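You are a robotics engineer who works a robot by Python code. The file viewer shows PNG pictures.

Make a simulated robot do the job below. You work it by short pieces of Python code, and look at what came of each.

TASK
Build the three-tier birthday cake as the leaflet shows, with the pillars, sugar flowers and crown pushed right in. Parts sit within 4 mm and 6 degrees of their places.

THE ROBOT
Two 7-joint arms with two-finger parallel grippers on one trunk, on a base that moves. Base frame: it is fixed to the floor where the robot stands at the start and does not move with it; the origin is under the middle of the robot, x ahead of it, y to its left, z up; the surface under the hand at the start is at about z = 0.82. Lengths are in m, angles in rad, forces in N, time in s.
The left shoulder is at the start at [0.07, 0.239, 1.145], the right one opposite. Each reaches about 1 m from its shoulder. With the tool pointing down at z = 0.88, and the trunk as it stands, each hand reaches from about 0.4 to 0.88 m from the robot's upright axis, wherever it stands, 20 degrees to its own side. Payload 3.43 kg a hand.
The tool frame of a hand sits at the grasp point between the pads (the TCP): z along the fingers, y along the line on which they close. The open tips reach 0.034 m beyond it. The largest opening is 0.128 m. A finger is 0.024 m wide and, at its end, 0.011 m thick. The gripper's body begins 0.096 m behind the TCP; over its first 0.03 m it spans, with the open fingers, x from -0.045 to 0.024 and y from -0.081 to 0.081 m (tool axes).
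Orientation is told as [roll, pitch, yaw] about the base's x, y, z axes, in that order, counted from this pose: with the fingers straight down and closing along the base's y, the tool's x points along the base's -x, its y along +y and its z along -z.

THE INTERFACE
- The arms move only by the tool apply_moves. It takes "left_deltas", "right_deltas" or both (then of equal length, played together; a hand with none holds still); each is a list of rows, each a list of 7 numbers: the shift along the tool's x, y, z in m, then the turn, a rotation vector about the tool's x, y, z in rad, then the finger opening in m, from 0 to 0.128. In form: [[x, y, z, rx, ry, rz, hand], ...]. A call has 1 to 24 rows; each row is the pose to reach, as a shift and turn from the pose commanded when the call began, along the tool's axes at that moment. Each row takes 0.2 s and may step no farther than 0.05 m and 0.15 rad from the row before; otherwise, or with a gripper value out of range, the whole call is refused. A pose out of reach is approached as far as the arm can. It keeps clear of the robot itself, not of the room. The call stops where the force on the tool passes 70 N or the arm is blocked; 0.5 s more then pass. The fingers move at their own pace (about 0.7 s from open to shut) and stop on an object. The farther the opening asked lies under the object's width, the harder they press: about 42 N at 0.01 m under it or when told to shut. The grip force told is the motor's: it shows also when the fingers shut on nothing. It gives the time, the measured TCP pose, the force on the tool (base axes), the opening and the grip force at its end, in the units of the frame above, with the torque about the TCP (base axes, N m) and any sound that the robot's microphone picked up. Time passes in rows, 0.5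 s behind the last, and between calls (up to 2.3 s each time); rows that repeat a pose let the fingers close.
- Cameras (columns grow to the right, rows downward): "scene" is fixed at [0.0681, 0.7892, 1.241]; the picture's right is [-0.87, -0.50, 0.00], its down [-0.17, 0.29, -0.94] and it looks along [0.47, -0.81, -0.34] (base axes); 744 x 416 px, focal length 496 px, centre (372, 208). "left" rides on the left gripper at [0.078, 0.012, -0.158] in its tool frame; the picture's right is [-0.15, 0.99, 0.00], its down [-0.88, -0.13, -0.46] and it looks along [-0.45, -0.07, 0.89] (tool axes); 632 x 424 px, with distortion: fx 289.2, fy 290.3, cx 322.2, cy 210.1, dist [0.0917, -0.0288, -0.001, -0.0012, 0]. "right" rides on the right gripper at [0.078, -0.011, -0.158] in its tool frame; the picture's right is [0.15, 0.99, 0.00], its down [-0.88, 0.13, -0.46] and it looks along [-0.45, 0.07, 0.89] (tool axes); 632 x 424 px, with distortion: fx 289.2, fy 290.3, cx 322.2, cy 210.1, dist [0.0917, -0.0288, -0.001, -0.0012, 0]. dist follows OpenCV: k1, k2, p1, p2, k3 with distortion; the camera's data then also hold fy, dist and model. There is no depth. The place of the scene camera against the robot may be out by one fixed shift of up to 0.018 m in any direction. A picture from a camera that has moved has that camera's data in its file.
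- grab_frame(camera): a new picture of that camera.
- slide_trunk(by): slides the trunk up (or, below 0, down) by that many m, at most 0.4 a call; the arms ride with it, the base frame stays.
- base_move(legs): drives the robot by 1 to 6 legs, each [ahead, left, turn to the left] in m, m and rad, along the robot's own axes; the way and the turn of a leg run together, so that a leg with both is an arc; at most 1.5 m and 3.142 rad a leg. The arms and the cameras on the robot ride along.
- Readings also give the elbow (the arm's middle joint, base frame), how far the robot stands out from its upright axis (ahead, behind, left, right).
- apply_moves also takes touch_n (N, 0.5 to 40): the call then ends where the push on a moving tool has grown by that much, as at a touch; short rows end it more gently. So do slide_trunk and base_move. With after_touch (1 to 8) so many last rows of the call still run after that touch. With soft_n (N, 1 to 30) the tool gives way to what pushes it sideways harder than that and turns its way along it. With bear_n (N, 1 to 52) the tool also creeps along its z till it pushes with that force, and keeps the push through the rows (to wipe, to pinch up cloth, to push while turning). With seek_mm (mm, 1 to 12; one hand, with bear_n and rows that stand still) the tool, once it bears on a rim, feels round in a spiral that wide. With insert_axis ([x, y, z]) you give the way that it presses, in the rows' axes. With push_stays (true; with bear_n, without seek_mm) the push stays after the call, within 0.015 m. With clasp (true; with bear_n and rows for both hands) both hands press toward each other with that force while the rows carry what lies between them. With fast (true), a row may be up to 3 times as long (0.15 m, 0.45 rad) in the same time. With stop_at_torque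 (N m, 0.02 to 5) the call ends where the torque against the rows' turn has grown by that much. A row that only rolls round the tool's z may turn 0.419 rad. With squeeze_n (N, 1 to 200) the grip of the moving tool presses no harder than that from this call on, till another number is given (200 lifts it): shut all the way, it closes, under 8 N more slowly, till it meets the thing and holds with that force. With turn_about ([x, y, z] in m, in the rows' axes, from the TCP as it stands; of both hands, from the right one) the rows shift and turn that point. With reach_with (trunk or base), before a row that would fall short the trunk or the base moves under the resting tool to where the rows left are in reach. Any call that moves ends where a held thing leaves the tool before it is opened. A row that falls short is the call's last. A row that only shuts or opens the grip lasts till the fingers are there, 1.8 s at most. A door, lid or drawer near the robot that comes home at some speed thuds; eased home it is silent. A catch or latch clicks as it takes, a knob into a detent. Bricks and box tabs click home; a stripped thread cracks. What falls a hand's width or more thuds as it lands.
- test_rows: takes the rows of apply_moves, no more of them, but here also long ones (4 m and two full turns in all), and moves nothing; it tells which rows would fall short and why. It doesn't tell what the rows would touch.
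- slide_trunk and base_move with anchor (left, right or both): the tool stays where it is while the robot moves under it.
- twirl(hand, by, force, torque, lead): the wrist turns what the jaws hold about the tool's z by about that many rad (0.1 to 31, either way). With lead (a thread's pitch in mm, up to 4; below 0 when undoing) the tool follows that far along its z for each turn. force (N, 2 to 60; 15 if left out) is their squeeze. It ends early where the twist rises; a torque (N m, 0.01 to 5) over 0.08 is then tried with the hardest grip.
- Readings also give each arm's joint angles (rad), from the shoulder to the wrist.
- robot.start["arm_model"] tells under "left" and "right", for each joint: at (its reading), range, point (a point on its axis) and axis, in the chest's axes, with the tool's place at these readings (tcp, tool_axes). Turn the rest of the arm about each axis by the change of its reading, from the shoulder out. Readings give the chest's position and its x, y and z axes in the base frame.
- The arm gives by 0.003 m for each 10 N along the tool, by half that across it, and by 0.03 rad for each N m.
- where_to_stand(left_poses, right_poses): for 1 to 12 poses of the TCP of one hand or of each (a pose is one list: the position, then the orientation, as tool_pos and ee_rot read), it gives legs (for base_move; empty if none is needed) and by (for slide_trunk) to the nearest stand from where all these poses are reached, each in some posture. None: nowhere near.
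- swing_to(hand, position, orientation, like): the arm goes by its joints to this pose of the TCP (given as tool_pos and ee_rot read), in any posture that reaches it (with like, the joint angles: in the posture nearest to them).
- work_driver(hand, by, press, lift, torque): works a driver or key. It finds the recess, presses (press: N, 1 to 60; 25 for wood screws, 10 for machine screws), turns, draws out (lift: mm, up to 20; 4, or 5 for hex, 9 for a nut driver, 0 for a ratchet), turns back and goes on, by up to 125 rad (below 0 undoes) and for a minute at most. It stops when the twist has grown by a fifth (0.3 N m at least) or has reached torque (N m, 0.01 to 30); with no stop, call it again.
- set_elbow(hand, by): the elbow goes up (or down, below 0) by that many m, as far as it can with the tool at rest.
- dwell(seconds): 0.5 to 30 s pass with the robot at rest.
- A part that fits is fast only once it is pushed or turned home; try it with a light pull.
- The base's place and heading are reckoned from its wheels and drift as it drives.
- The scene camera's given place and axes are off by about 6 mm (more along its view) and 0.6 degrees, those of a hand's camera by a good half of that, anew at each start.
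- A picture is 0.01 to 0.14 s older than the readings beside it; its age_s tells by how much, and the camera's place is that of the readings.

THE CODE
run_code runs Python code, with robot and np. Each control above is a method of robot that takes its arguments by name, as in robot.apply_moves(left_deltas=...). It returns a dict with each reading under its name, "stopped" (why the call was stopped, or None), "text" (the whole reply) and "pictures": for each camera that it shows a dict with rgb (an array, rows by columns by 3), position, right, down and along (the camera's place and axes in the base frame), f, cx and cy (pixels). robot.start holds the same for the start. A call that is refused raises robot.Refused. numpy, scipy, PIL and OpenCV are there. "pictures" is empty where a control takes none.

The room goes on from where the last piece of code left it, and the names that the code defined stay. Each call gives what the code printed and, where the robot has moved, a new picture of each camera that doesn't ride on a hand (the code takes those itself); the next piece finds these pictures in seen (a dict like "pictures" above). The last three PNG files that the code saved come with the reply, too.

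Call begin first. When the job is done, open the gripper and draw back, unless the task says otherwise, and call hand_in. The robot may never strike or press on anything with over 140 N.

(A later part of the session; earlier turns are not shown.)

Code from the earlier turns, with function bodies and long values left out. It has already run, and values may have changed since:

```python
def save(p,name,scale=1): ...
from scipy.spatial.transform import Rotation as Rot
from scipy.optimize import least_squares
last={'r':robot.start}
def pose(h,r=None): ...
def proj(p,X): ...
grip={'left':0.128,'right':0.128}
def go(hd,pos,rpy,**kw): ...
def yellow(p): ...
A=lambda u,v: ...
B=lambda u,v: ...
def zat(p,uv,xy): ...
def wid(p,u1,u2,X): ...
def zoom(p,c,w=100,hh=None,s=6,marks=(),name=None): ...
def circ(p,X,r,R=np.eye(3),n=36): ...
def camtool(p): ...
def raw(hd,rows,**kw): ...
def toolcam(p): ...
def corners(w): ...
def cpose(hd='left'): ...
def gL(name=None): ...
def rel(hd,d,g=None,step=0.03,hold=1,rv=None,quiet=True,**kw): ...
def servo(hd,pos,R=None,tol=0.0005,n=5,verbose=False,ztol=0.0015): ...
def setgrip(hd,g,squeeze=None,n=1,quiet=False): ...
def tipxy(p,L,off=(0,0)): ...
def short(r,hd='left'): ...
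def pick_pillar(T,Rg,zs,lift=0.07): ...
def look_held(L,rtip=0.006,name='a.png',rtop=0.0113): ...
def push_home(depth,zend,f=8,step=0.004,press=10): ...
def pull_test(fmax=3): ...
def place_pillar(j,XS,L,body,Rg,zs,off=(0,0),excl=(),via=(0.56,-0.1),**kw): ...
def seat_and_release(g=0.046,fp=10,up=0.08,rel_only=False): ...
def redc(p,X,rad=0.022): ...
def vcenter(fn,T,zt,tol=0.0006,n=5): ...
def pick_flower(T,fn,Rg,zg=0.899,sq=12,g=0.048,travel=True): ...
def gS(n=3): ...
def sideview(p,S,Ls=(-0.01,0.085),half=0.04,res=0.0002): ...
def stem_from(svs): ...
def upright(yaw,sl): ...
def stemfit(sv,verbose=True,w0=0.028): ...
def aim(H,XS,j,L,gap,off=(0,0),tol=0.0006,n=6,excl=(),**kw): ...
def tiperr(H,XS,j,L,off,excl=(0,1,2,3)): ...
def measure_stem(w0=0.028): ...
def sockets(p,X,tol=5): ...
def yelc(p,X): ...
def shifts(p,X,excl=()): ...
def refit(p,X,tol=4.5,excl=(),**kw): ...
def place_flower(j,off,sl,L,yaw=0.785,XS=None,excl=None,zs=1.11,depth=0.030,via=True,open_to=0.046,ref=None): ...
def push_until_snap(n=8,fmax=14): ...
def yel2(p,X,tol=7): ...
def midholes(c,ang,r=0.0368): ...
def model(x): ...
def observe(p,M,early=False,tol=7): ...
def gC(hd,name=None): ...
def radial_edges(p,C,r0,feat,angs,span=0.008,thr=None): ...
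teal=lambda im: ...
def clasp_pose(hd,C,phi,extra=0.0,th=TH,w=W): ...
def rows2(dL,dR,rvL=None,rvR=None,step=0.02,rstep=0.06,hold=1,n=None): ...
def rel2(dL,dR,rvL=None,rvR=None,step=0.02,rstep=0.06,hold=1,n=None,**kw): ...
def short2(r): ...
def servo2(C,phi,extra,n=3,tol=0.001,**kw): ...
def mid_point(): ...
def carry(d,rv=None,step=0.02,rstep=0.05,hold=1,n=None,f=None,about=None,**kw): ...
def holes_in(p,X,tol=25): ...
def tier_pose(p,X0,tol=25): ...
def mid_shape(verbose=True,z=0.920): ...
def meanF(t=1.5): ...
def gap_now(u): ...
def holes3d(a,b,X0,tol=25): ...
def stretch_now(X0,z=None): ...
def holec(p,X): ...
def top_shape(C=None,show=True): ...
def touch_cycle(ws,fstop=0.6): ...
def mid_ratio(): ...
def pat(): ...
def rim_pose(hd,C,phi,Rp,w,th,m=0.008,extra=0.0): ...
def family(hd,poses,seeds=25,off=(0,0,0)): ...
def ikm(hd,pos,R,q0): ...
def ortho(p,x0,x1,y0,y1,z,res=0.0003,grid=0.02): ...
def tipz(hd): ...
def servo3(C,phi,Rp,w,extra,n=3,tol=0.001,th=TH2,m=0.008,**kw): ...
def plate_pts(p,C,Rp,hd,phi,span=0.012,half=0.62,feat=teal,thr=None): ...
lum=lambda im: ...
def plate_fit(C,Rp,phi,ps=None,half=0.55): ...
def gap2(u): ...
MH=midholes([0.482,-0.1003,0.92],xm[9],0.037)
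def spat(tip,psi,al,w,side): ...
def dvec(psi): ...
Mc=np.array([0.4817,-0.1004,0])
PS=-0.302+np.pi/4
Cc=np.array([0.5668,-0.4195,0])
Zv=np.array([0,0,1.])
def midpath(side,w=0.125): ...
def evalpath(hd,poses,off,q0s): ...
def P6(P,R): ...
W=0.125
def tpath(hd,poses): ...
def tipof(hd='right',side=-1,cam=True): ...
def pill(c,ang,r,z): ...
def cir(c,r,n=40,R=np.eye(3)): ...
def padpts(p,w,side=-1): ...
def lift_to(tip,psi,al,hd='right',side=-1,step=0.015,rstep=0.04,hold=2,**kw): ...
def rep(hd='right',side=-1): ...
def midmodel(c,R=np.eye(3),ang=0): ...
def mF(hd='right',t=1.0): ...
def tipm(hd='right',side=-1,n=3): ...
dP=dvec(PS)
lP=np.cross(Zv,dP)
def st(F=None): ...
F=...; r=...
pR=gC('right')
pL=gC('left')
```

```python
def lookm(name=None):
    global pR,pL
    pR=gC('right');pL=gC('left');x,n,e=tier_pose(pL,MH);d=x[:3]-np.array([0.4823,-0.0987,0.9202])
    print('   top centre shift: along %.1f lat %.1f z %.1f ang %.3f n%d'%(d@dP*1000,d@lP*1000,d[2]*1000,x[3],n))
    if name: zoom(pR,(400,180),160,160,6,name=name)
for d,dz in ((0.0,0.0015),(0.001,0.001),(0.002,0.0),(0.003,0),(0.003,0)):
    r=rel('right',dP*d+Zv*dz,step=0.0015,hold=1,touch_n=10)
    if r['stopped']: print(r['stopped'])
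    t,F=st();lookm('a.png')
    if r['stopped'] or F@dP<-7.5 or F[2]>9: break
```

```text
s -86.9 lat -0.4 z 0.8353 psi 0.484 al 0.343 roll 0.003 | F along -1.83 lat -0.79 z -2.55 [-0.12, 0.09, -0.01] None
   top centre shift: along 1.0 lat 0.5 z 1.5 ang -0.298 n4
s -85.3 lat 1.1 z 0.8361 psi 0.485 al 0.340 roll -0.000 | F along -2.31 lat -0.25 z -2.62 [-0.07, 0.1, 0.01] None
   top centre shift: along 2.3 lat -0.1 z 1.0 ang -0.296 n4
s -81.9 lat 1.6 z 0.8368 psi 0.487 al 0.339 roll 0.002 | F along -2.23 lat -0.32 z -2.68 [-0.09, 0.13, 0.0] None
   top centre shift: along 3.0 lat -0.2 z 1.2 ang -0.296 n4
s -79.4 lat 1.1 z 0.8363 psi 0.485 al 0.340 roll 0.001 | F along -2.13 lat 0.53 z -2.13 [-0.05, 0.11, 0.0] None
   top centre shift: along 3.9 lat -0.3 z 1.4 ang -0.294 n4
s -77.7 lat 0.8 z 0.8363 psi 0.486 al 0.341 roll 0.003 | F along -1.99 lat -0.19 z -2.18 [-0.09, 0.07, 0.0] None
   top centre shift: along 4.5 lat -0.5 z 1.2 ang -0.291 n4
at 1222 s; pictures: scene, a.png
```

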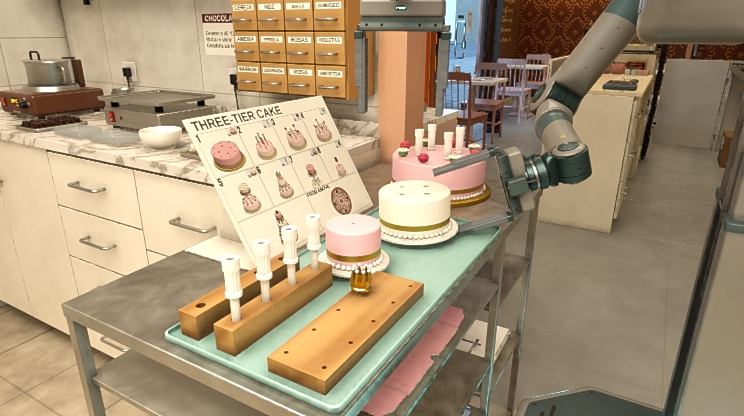

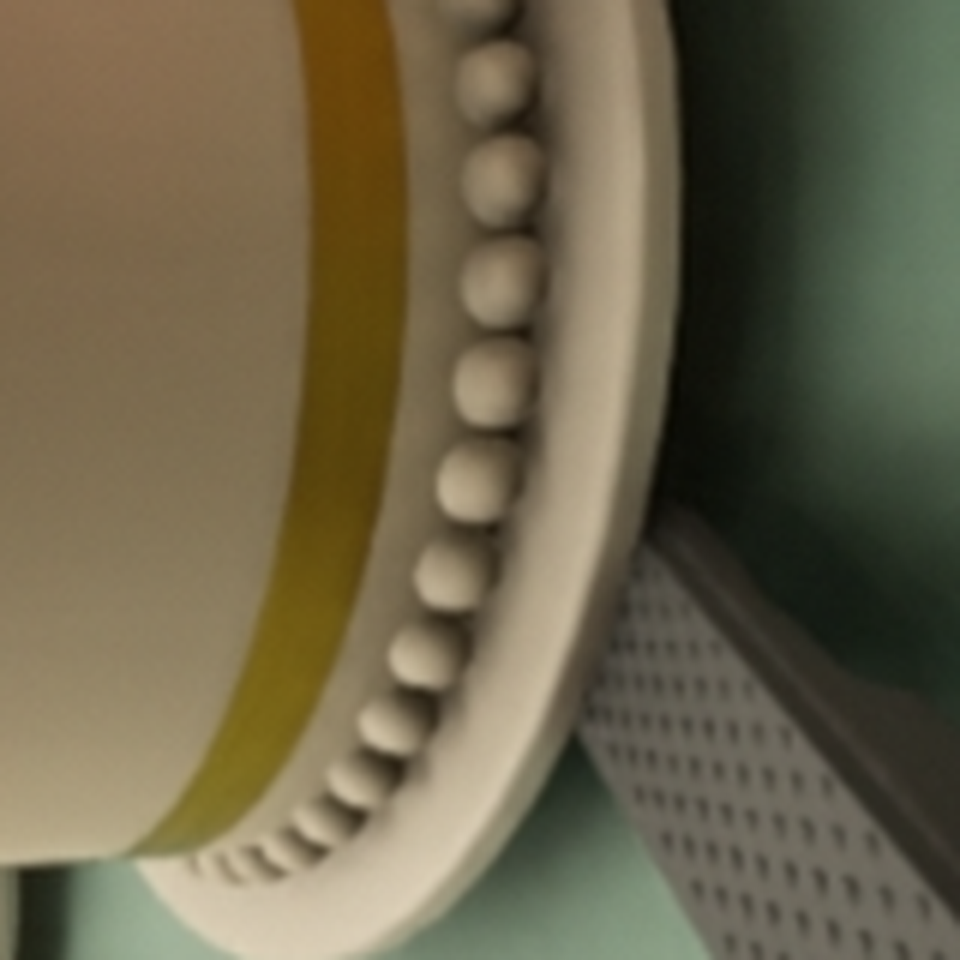

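```python
def lrel(dtip,dpsi=0,dal=0,droll=0,hd='right',side=-1,step=0.002,rstep=0.01,hold=1,ease=False,pivot=None,**kw):
    "shift the lower pad's tip (or a pivot) and turn about it, from the commanded pose"
    p,R=pose(hd);w=last['r'][hd+'_width'];n=side*R[:,1]
    off=0.034*R[:,2]-n*w/2 if pivot is None else np.array(pivot)-p
    z=R[:,2];psi=np.arctan2(z[1],z[0]);lat=np.cross(Zv,dvec(psi))
    rv=Zv*dpsi+lat*dal+dvec(psi)*droll
    dtip=np.array(dtip,float)
    N=int(max(1,np.ceil(np.linalg.norm(dtip)/step),np.ceil(np.linalg.norm(rv)/rstep)))
    if ease: N=int(np.ceil(N*1.5))
    assert N+hold<=24,N
    rows=[]
    for i in range(1,N+1):
        f=i/N
        if ease: f=0.5-0.5*np.cos(np.pi*f)
        Q=Rot.from_rotvec(rv*f).as_matrix()
        d=dtip*f+off-Q@off
        rows.append(list(R.T@d)+list(R.T@(rv*f))+[grip[hd]])
    return raw(hd,rows+[rows[-1]]*hold,**kw)
def adv(s,al,z=0.8372,lat=0.0003):
    t=tipm();tgt=Mc+dP*s+lP*lat+Zv*z
    e=tgt-t[0]
    r=lrel(e,dal=al-t[2],droll=-t[3]*0.5,dpsi=(PS-t[1])*0.5,touch_n=8)
    if r['stopped']: print(r['stopped'])
    t,F=st();lookm('a.png')
    return not(r['stopped'] or F@dP<-5 or F[2]>1)
for s,al in ((-0.070,0.29),(-0.060,0.25),(-0.048,0.22),(-0.035,0.20)):
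    if not adv(s,al): break
save(pL,'l.png',2)
```

```text
s -70.1 lat 1.4 z 0.8380 psi 0.487 al 0.292 roll 0.004 | F along -1.85 lat 0.10 z -1.94 [-0.03, 0.1, 0.01] None
   top centre shift: along 7.3 lat -0.1 z 2.9 ang -0.287 n4
s -61.3 lat 0.2 z 0.8381 psi 0.483 al 0.249 roll 0.002 | F along -1.66 lat 0.19 z -2.24 [-0.04, 0.09, 0.01] None
   top centre shift: along 8.1 lat 0.5 z 4.0 ang -0.284 n4
s -49.1 lat -1.1 z 0.8371 psi 0.484 al 0.224 roll 0.005 | F along -1.61 lat 0.01 z -2.37 [-0.05, 0.03, 0.01] None
   top centre shift: along 11.1 lat 0.0 z 3.5 ang -0.282 n4
s -36.0 lat 0.9 z 0.8388 psi 0.485 al 0.199 roll 0.002 | F along -1.41 lat -0.21 z -1.83 [0.01, 0.04, -0.01] None
   top centre shift: along 12.5 lat -2.7 z -1.4 ang -0.281 n3
at 1233 s; pictures: scene, a.png, l.png
```

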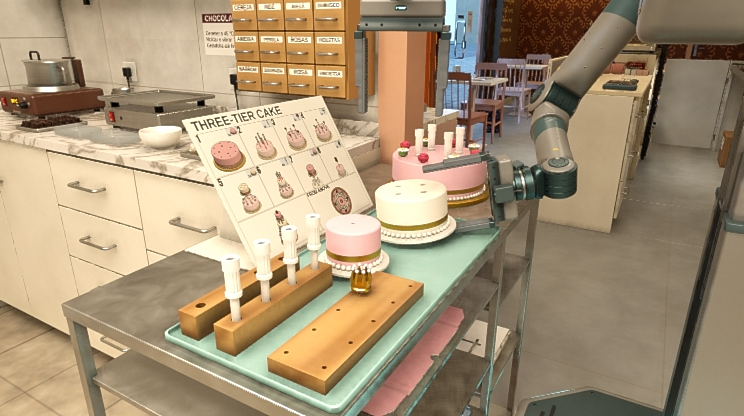

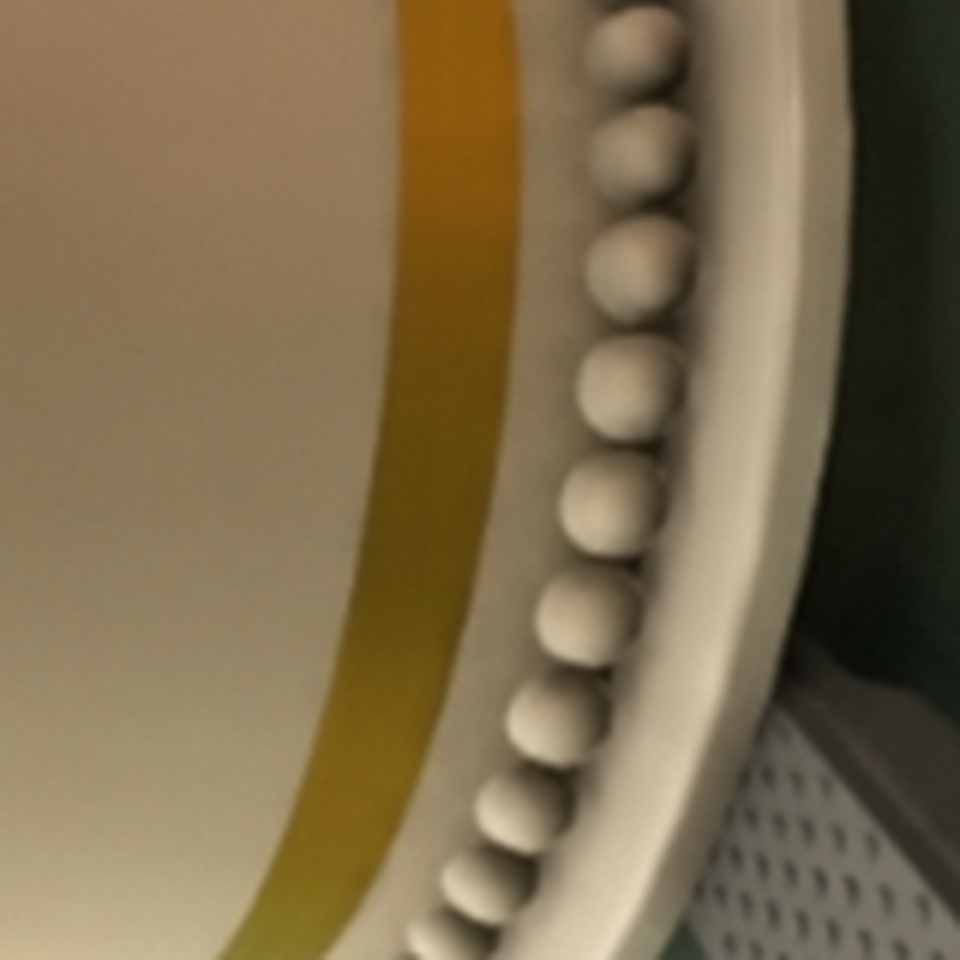

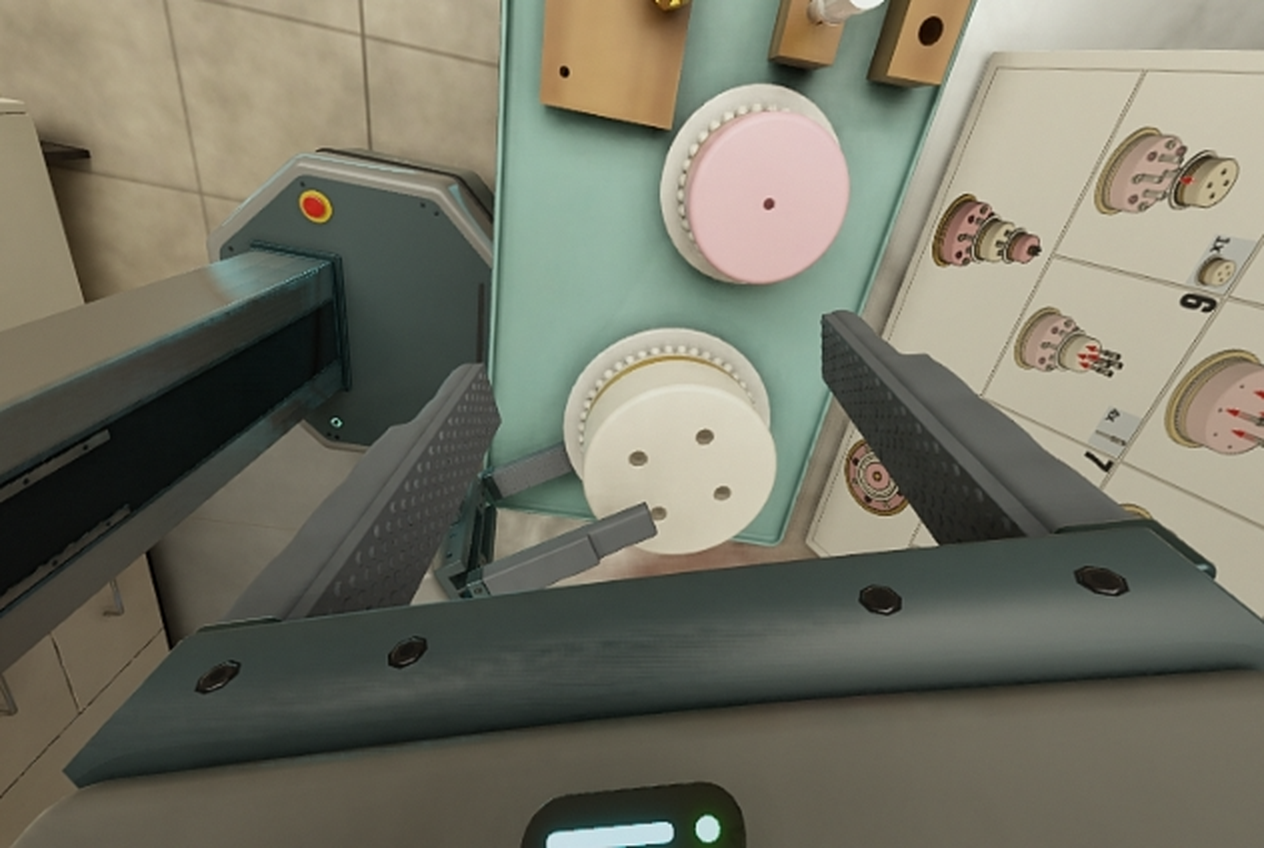

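```python
def adv(s,al,z=0.8372,lat=0.0003):
    t=tipm();tgt=Mc+dP*s+lP*lat+Zv*z
    e=tgt-t[0];e=e-lP*(e@lP)*0.4-Zv*e[2]*0.3
    r=lrel(e,dal=al-t[2],droll=-t[3]*0.5,dpsi=(PS-t[1])*0.5,touch_n=8)
    if r['stopped']: print(r['stopped'])
    t,F=st()
    return not(r['stopped'] or F@dP<-5 or F[2]>1)
for s,al in ((-0.020,0.185),(-0.005,0.175),(0.010,0.17),(0.020,0.17)):
    if not adv(s,al): break
pR=gC('right');pL=gC('left');save(pR,'r.png',2);zoom(pL,(320,225),200,150,6,name='l.png')
```

```text
s -20.0 lat -1.0 z 0.8365 psi 0.483 al 0.187 roll -0.006 | F along -1.38 lat -0.42 z -2.12 [-0.01, -0.06, 0.0] None
s -6.0 lat 1.3 z 0.8360 psi 0.485 al 0.180 roll 0.002 | F along -1.43 lat -0.28 z -1.98 [0.06, -0.03, 0.01] None
s 7.2 lat -0.8 z 0.8360 psi 0.485 al 0.170 roll 0.002 | F along -1.36 lat -0.25 z -1.98 [0.0, -0.09, 0.0] None
s 22.4 lat 1.4 z 0.8378 psi 0.477 al 0.167 roll 0.003 | F along -0.56 lat -0.96 z -2.37 [0.05, -0.15, 0.05] None
at 1244 s; pictures: scene, r.png, l.png
```

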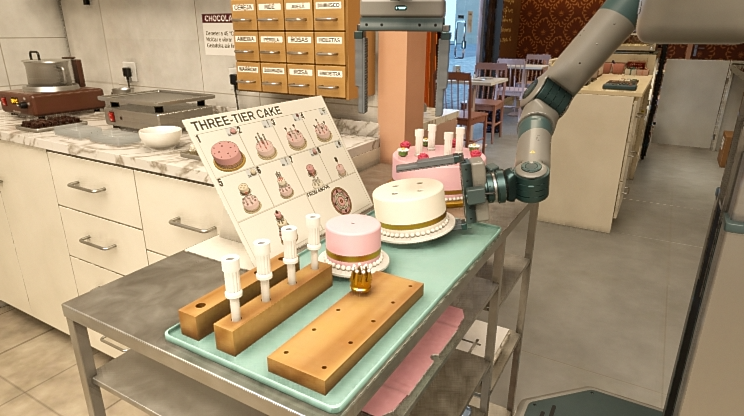

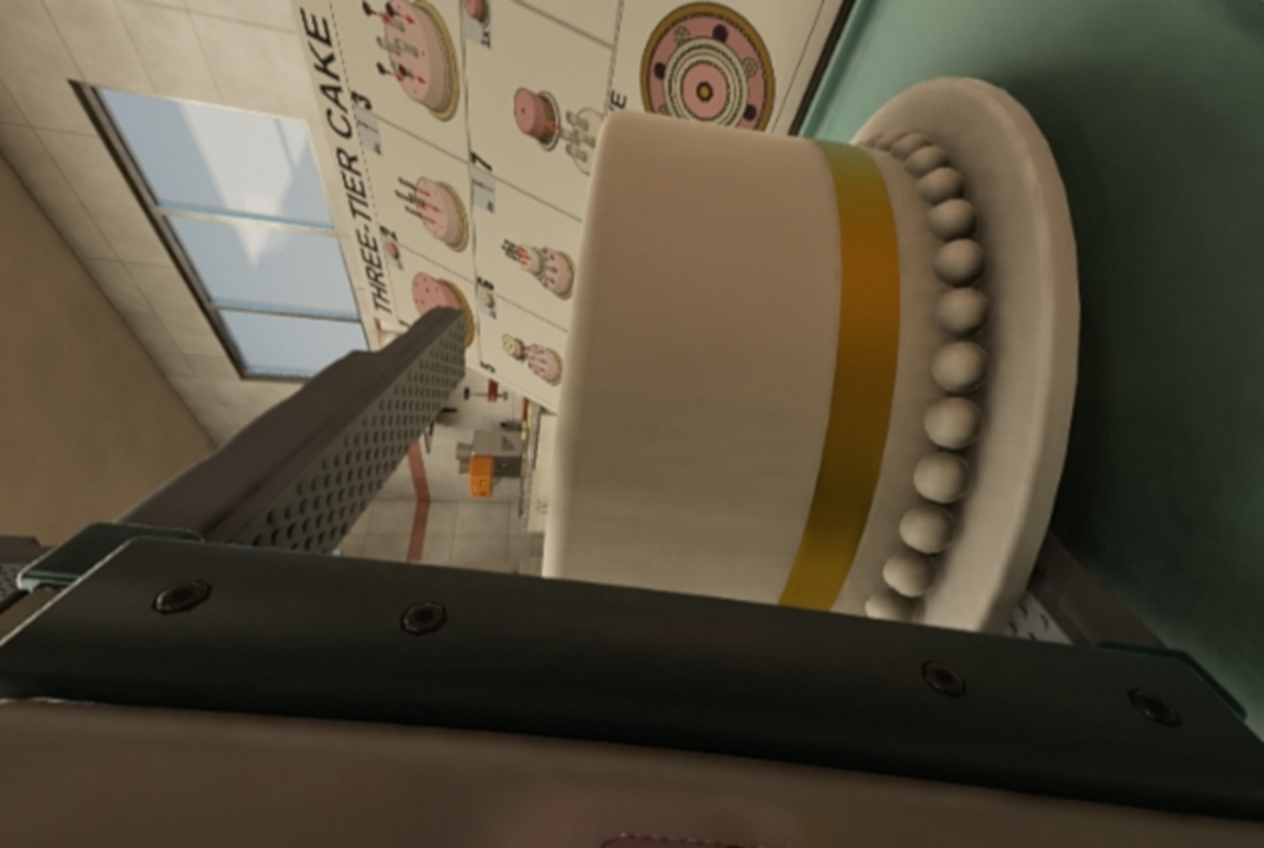

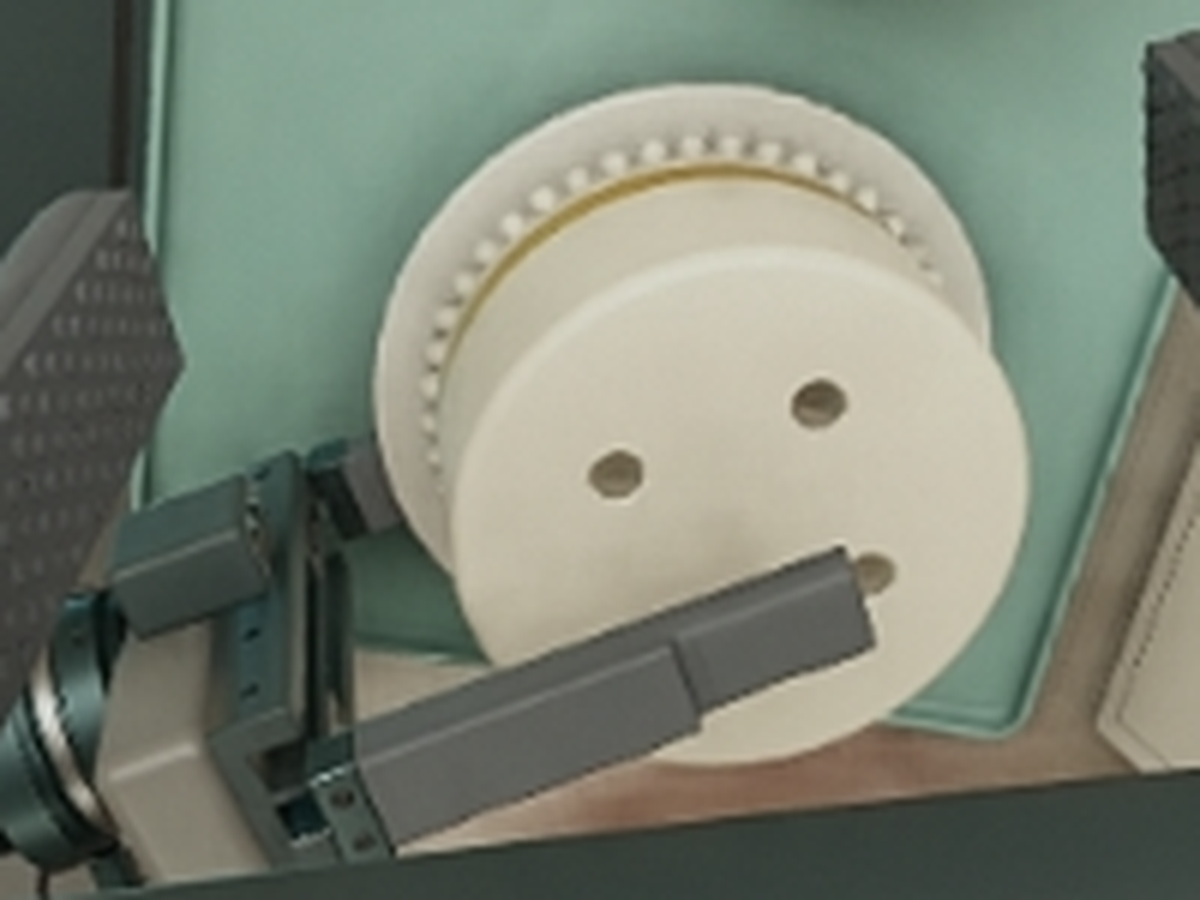

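```python
from scipy.ndimage import map_coordinates, gaussian_filter
def edge_search(img,uv,nrm,rng=6,pol=0):
    "strongest colour edge along nrm; img float HxWxC"
    ts=np.arange(-rng,rng+0.01,0.25);out=[];ok=[]
    for u,n in zip(uv,nrm):
        tg=np.array([-n[1],n[0]])
        prof=0
        for k in (-1,0,1):
            P=u[None]+ts[:,None]*n[None]+k*tg[None]
            prof=prof+np.stack([map_coordinates(img[...,c],[P[:,1],P[:,0]],order=1,mode='nearest') for c in range(img.shape[2])],1)/3
        g=np.gradient(gaussian_filter(prof,(2,0)),0.25,axis=0)
        m=np.linalg.norm(g,axis=1) if pol==0 else pol*g.mean(1)
        i=np.argmax(m[1:-1])+1;a,b,c=m[i-1:i+2];dd=0.5*(a-c)/(a-2*b+c+1e-9)
        out.append(u+(ts[i]+np.clip(dd,-1,1)*0.25)*n);ok.append(b)
    return np.array(out),np.array(ok)
def toolcam(p):
    "the same picture with its camera given in the tool frame"
    q=dict(p);R=p['tR']
    q['position']=R.T@(p['position']-p['tp'])
    for k in('right','down','along'): q[k]=R.T@np.array(p[k])
    return q
def lifter_frame(p,w,side=-1):
    "origin at the lower pad's tip, x along the finger, z up from the pad"
    R=p['tR'];n=side*R[:,1];z=R[:,2]
    return p['tp']+0.034*z-n*w/2,np.c_[z,np.cross(n,z),n]
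def rim_in_hand(p,x0,Rp=0.092,w=None,side=-1,arc=(-0.12,1.45),free_tilt=True,name=None,rng=8,zoomc=(440,180),zw=320):
    "x=(along,lat,pitch,roll): the plate's lower rim, touching the pad at its rear"
    w=w or last['r']['right_width'];O,F=lifter_frame(p,w,side);img=p['rgb'].astype(float)
    th=np.pi-side*np.linspace(*arc,60)
    def pts(x,th,r=Rp,h=0):
        Q=Rot.from_rotvec([x[3],x[2],0]).as_matrix()
        L=np.c_[r*np.cos(th),r*np.sin(th),0*th+h]
        rear=np.array([-Rp,0,0])
        L=(L-rear)@Q.T+rear+np.array([x[0],x[1],0])
        return O+L@F.T
    x=np.array(x0,float)
    for it in range(3):
        uv=proj(p,pts(x,th));un=proj(p,pts(x,th,Rp+0.001))-uv
        tg=np.gradient(uv,axis=0);tg/=np.linalg.norm(tg,axis=1)[:,None];n=np.c_[-tg[:,1],tg[:,0]];n*=np.sign((n*un).sum(1))[:,None]
        e,sg=edge_search(img,uv,n,rng if it==0 else 2.5,pol=-1)
        good=(sg>4)&(e[:,1]<305)&(e[:,1]>3)
        f=lambda x:np.r_[((proj(p,pts(x,th))-e)*n).sum(1)[good]/0.3,(x[2]-x0[2])/(0.03 if free_tilt else 1e-4),x[3]/(0.005 if free_tilt else 1e-4)]
        s=least_squares(f,x,x_scale=0.001,loss='soft_l1');x=s.x
    if name: zoom(p,zoomc,zw,zw,3,marks=[proj(p,pts(x,th))]+list(e[good][::3]),name=name)
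    return x,good.sum(),np.sqrt(np.mean(s.fun[:-2]**2))*0.3
print(rim_in_hand(pR,[-0.020,0,-0.02,0],arc=(0.2,1.7),name='a.png'))
print(rim_in_hand(pR,[-0.020,0,0,0],arc=(0.2,1.7),free_tilt=False))
```

```text
(array([-0.0144, -0.001 , -0.0407,  0.0082]), np.int64(60), np.float64(0.34548552628145335))
(array([-0.0145, -0.0002, -0.    , -0.0001]), np.int64(56), np.float64(0.7734451154433409))
at 1244 s; pictures: a.png
```

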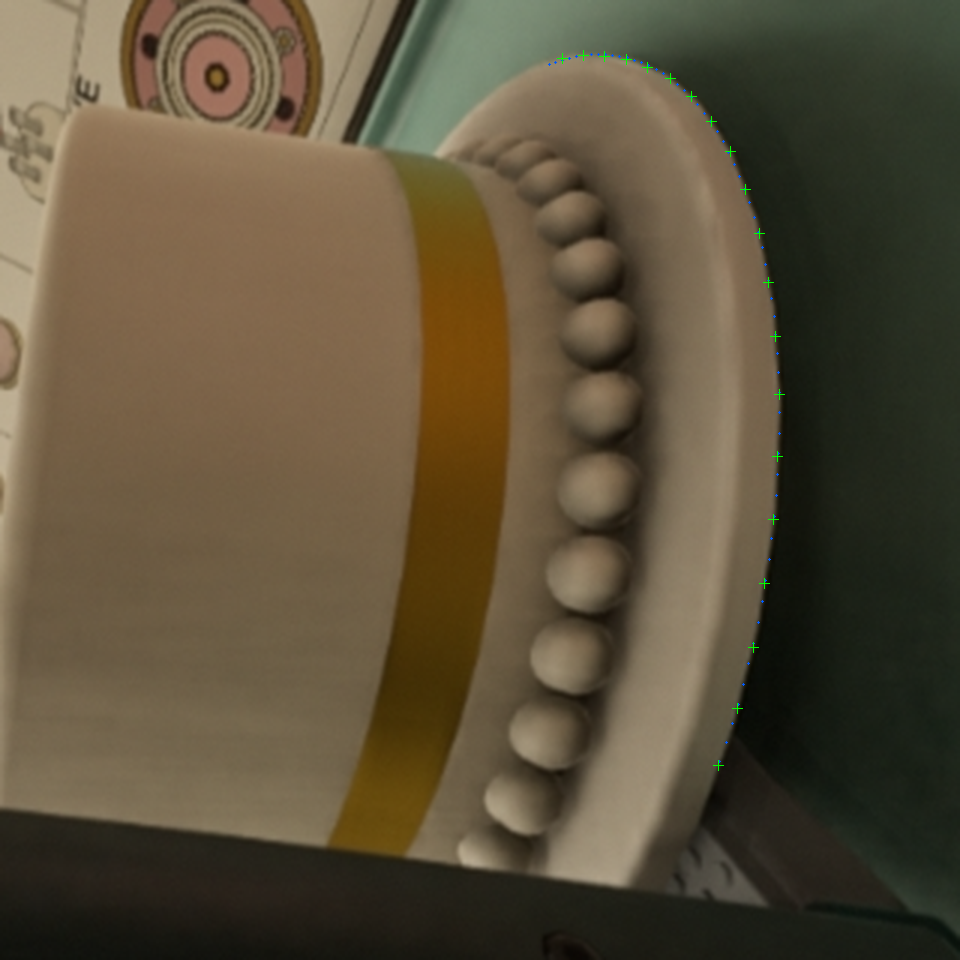

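```python
r=lrel(dP*0.007-lP*0.0005,step=0.001,touch_n=6);print(r['stopped']);st()
pR=gC('right');xh=rim_in_hand(pR,[-0.021,-0.001,-0.03,0],arc=(0.25,1.7),name='a.png');print(xh)
pL=gC('left');zoom(pL,(320,225),200,150,6,name='l.png')
```

```text
None
s 30.1 lat -0.6 z 0.8370 psi 0.475 al 0.167 roll 0.002 | F along -1.08 lat 0.32 z -1.85 [0.04, -0.14, 0.0] None
(array([-0.0205,  0.0001, -0.0391,  0.0085]), np.int64(60), np.float64(0.3989459677294184))
at 1247 s; pictures: scene, a.png, l.png
```

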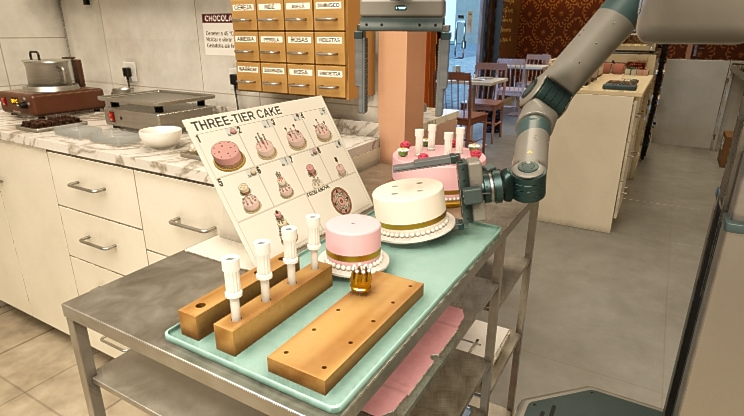

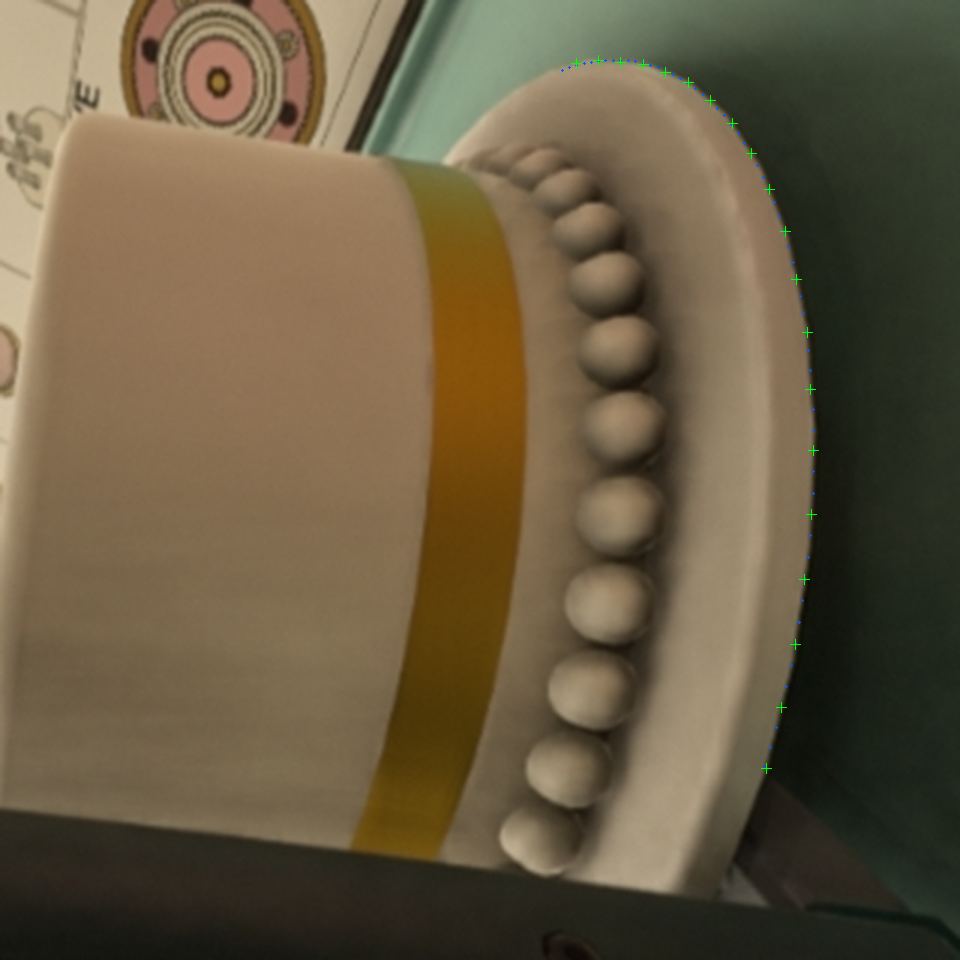

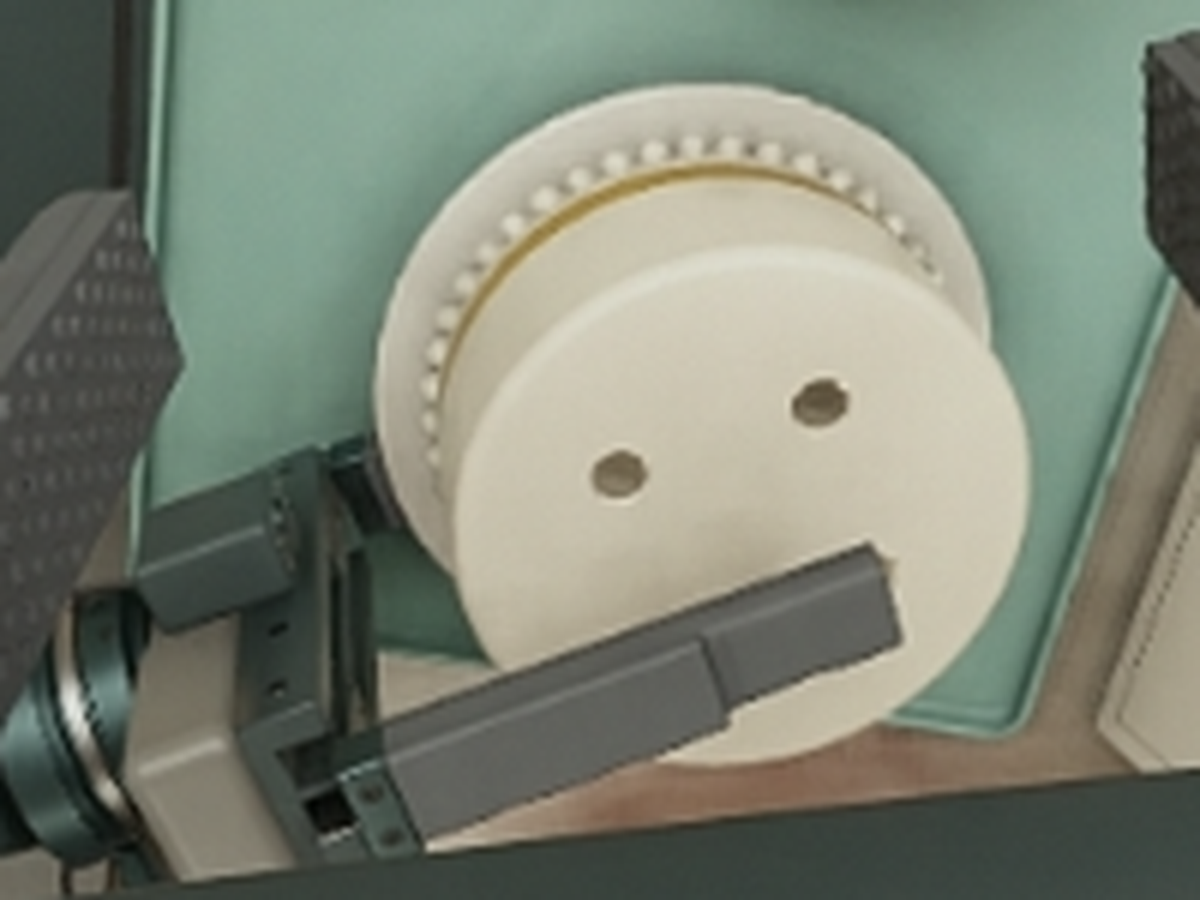

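```python
def rimpt():
    t=tipm(n=1);return t[0]-0.112*(dvec(t[1])*np.cos(t[2])-Zv*np.sin(t[2]))
xs=xh[0]
for k in range(4):
    r=lrel(Zv*0.001,dal=-0.042,pivot=rimpt(),rstep=0.006,hold=1)
    t,F=st()
    pR=gC('right');xs[2]=min(0,xs[2]+0.04);o=rim_in_hand(pR,xs,arc=(0.25,1.7),name='a.png');xs=o[0];print('   ',o)
    if r['stopped'] or abs(xs[3])>0.04: break
pL=gC('left');zoom(pL,(320,225),200,150,6,name='l.png')
```

```text
s 29.5 lat -0.9 z 0.8415 psi 0.480 al 0.130 roll 0.001 | F along 0.08 lat 0.19 z -8.62 [-0.02, 0.06, -0.01] None
    (array([-0.0204,  0.0003, -0.0227,  0.0079]), np.int64(60), np.float64(0.3635506132324029))
s 29.3 lat 0.1 z 0.8473 psi 0.480 al 0.091 roll 0.002 | F along 0.12 lat -0.21 z -8.33 [-0.04, 0.03, 0.01] None
    (array([-0.0207,  0.0005, -0.0055, -0.0005]), np.int64(53), np.float64(0.2134090106057144))
s 29.7 lat -0.4 z 0.8529 psi 0.481 al 0.049 roll 0.004 | F along -0.28 lat -0.18 z -8.41 [-0.02, 0.07, 0.01] None
    (array([-0.0207,  0.0006, -0.0022, -0.0019]), np.int64(51), np.float64(0.18886295473046302))
s 29.6 lat 0.3 z 0.8590 psi 0.479 al 0.009 roll 0.001 | F along 0.00 lat -0.06 z -8.53 [-0.04, 0.04, 0.0] None
    (array([-0.0204,  0.0002, -0.0252,  0.0073]), np.int64(52), np.float64(0.3090748788616067))
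at 1259 s; pictures: scene, a.png, l.png
```

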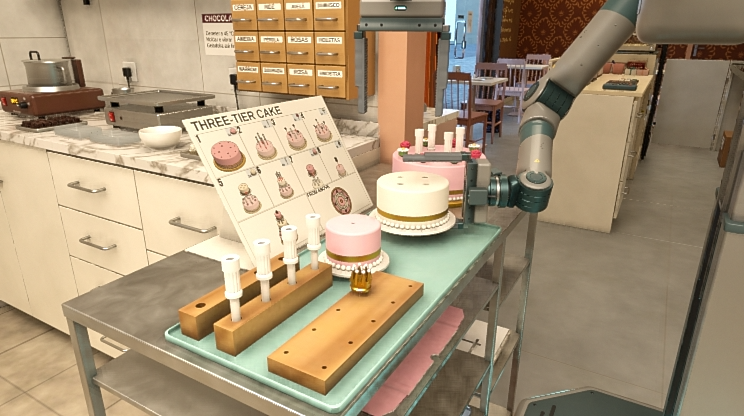

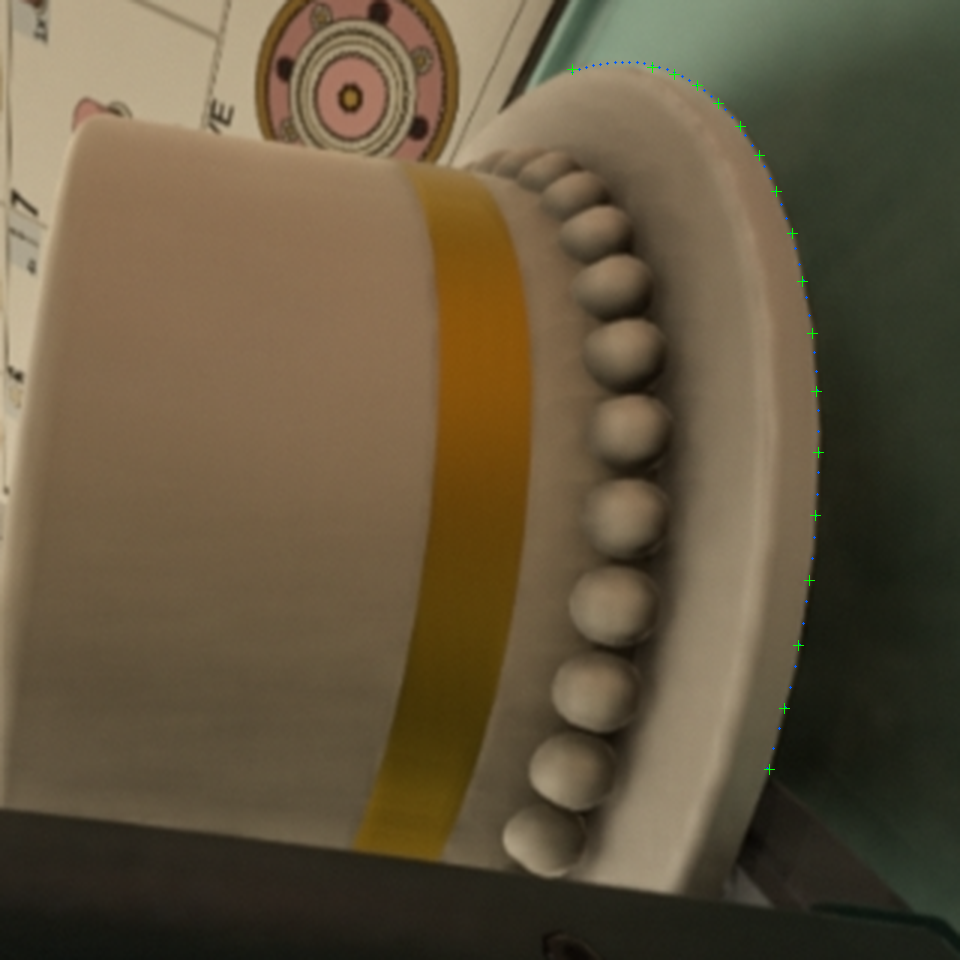

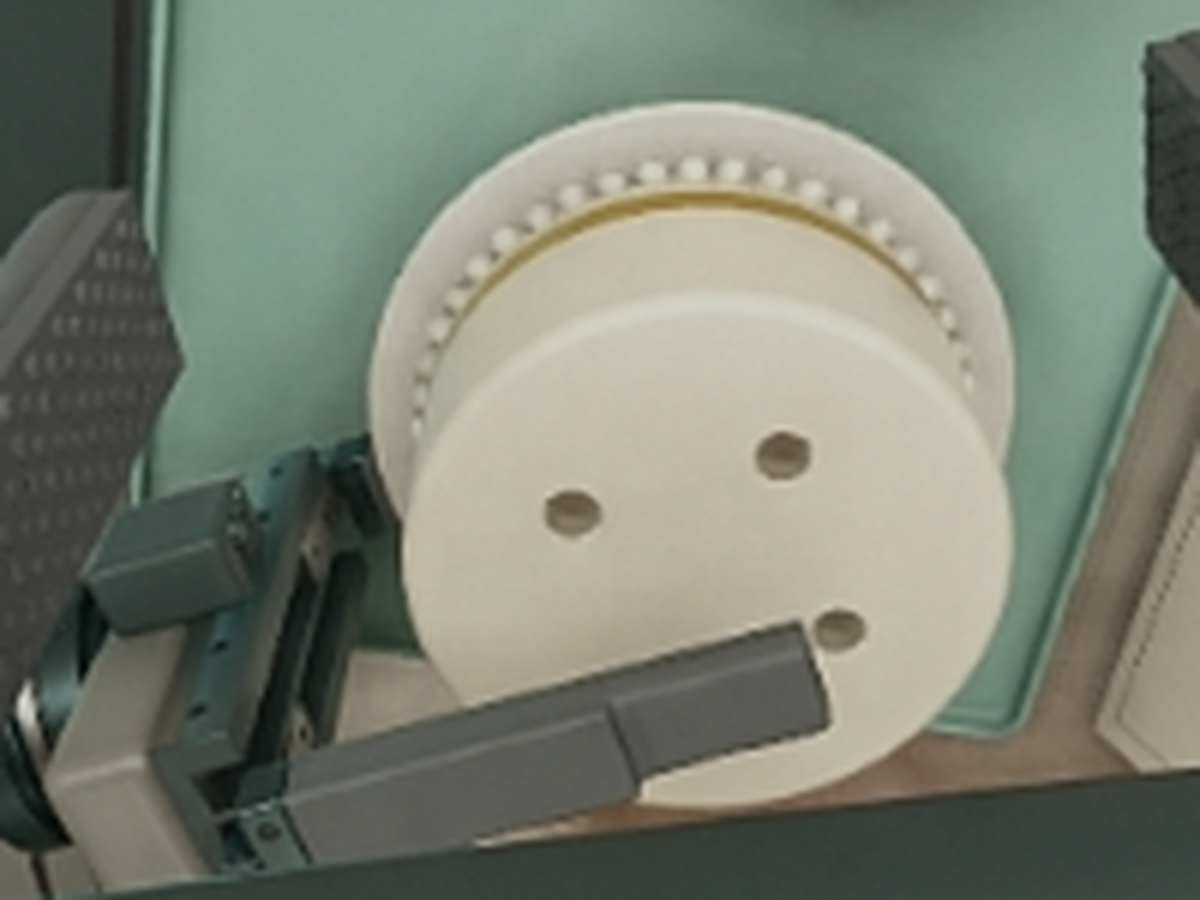

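```python
def inh(name=None):
    global pR,xs
    pR=gC('right');o=rim_in_hand(pR,[xs[0],xs[1],0,0],arc=(0.25,1.45),name=name,free_tilt=False,rng=4);xs=o[0]
    print('   in hand: along %.1f lat %.1f n %d rms %.2f'%(xs[0]*1000,xs[1]*1000,o[1],o[2]));return o
inh()
r=go('left',[0.44,0.17,1.20],[0,0,-1.25],quiet=True,step=0.012);inh()
for sg in (-1,1):
    r=lrel(np.array([0,sg*0.03,0]),step=0.005,ease=True);st();inh('a.png')
print(tpath('right',[spat(Mc+0.03*dP+Zv*1.03,PS,0,W,-1),spat(Cc+0.0205*dvec(0)+Zv*1.03,0,0,W,-1),spat(Cc+0.0205*dvec(0)+Zv*0.985,0,0,W,-1)]))
```

```text
in hand: along -20.6 lat 0.7 n 60 rms 0.22
   in hand: along -20.6 lat 0.7 n 60 rms 0.23
s 15.4 lat -26.0 z 0.8595 psi 0.480 al 0.007 roll 0.002 | F along 0.00 lat -0.30 z -8.46 [-0.06, 0.07, -0.01] None
   in hand: along -20.7 lat 0.7 n 56 rms 0.19
s 28.5 lat -1.2 z 0.8576 psi 0.480 al 0.010 roll 0.002 | F along -0.16 lat 0.10 z -8.71 [-0.03, 0.07, -0.03] None
   in hand: along -20.6 lat 0.7 n 59 rms 0.22
every row is in reach
at 1268 s; pictures: scene, a.png
```

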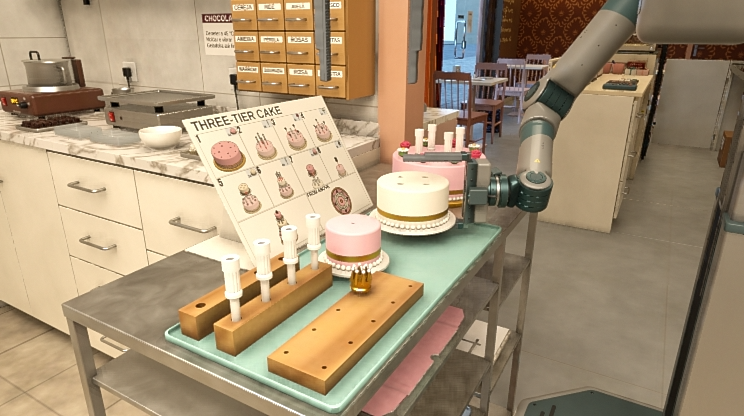

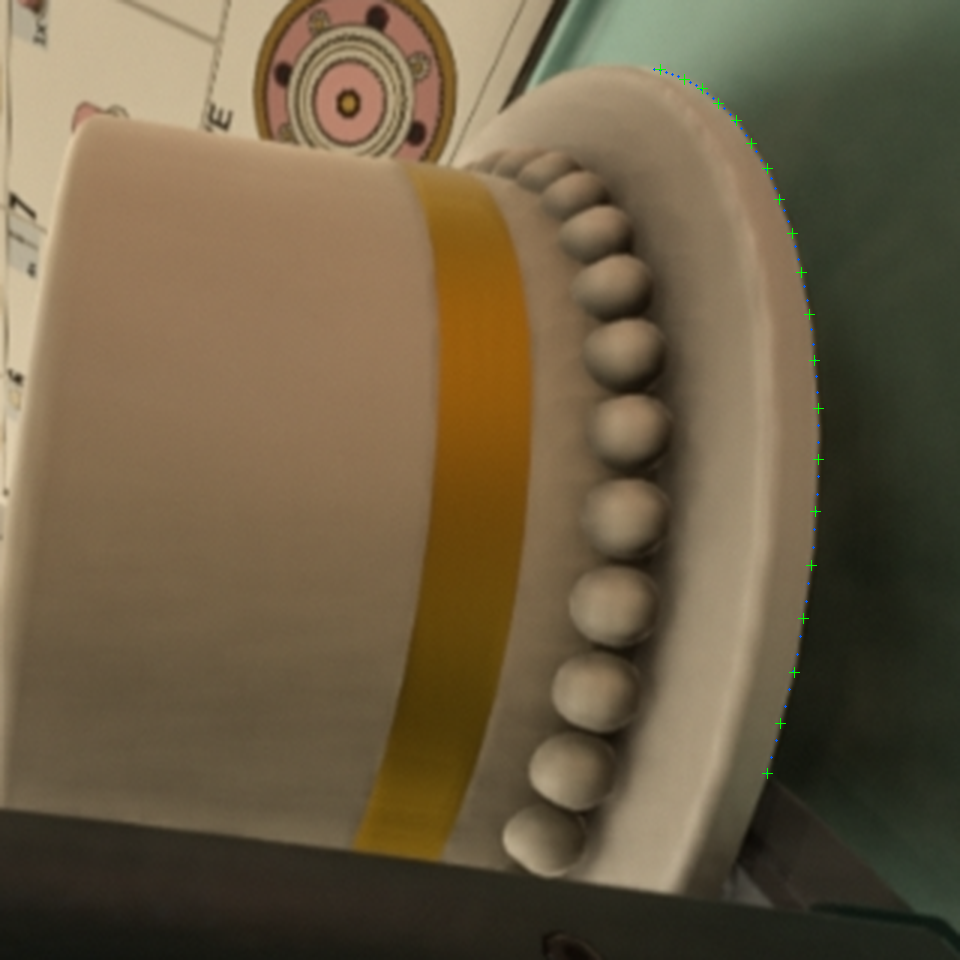

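```python
def carry(tgt,psi,al=0.0,hd='right',side=-1,seg=0.07,chk=None):
    chk=chk or inh
    for it in range(12):
        t=tipm(hd,side);e=np.array(tgt)-t[0];L=np.linalg.norm(e)
        n=max(1,int(np.ceil(L/seg)),int(np.ceil(abs(psi-t[1])/0.2)))
        r=lrel(e/n,dpsi=(psi-t[1])/n,dal=(al-t[2])*0.7,droll=-t[3]*0.7,hd=hd,side=side,step=0.005,rstep=0.015,ease=True)
        rep(hd,side);x0=xs.copy();chk()
        if r['stopped'] or np.linalg.norm(xs[:2]-x0[:2])>0.002: print('HALT');return False
        if n==1: return True
t=tipm();ok=carry([t[0][0],t[0][1],1.03],PS)
pS=gS();c=proj(pS,t[0]*[1,1,0]+Zv*1.04)[0];zoom(pS,c,140,110,7,name='a.png');print(last['r']['right_joint angles'])
```

```text
tip [ 0.5077 -0.0865  0.9145] psi 0.481 al 0.003 roll 0.001 F [0.3, 0.1, -9.0] T [-0.04, 0.06, 0.0] None
   in hand: along -19.9 lat 0.4 n 6 rms 0.09
tip [ 0.5073 -0.088   0.9728] psi 0.480 al -0.003 roll -0.001 F [0.5, -0.2, -7.3] T [-0.02, 0.07, -0.01] None
   in hand: along -20.9 lat 0.6 n 28 rms 0.91
tip [ 0.5073 -0.0863  1.0295] psi 0.482 al 0.000 roll -0.001 F [-0.4, -0.4, -7.4] T [-0.04, 0.09, 0.0] None
   in hand: along -22.9 lat 1.9 n 16 rms 0.93
HALT
[0.805, 0.086, -1.854, 1.936, -0.833, -1.487, -0.007]
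at 1280 s; pictures: scene, a.png
```

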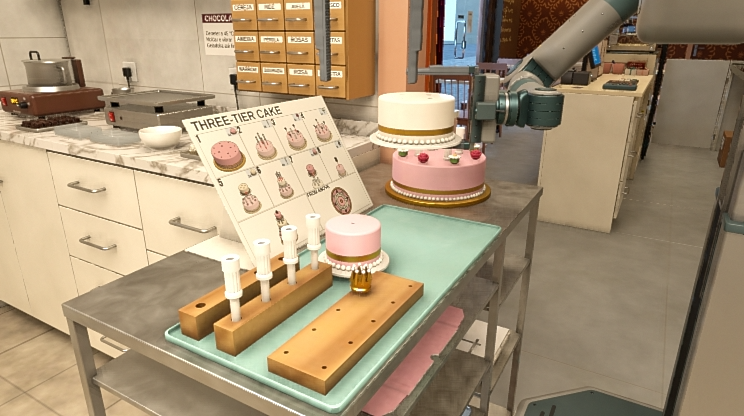

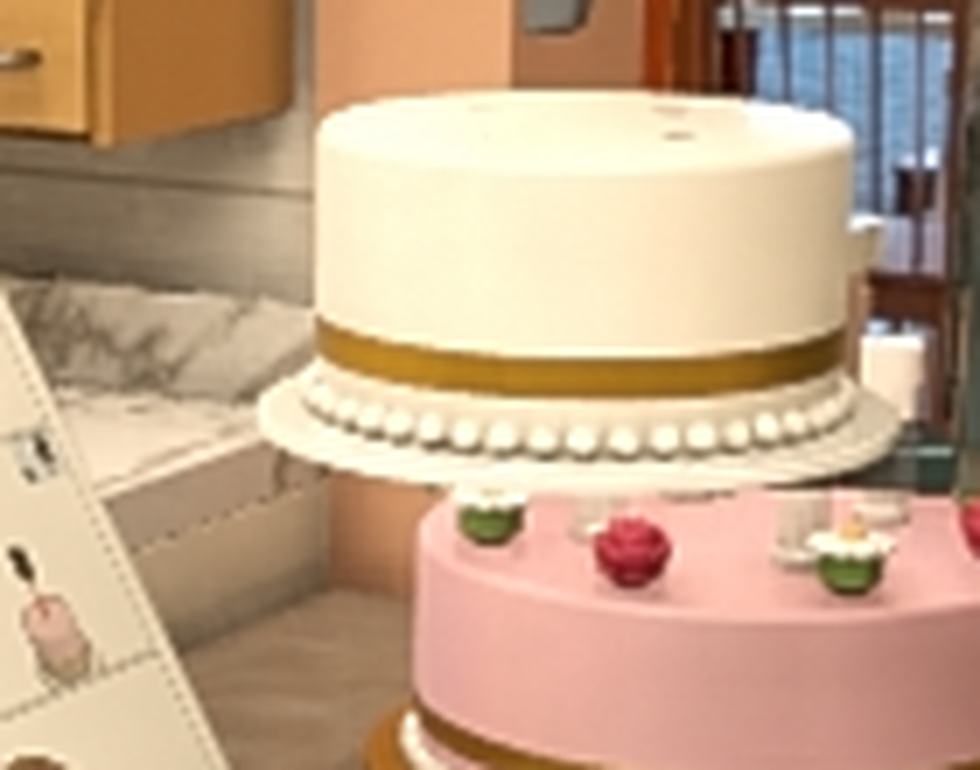

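```python
pR=gC('right');pR_ref=pR
o=rim_in_hand(pR,[-0.0206,0.0007,0,0],arc=(0.25,1.45),name='a.png',free_tilt=False,rng=2);print(o)
```

```text
(array([-0.0214,  0.0008,  0.    ,  0.    ]), np.int64(18), np.float64(0.9462320692801429))
at 1280 s; pictures: a.png
```

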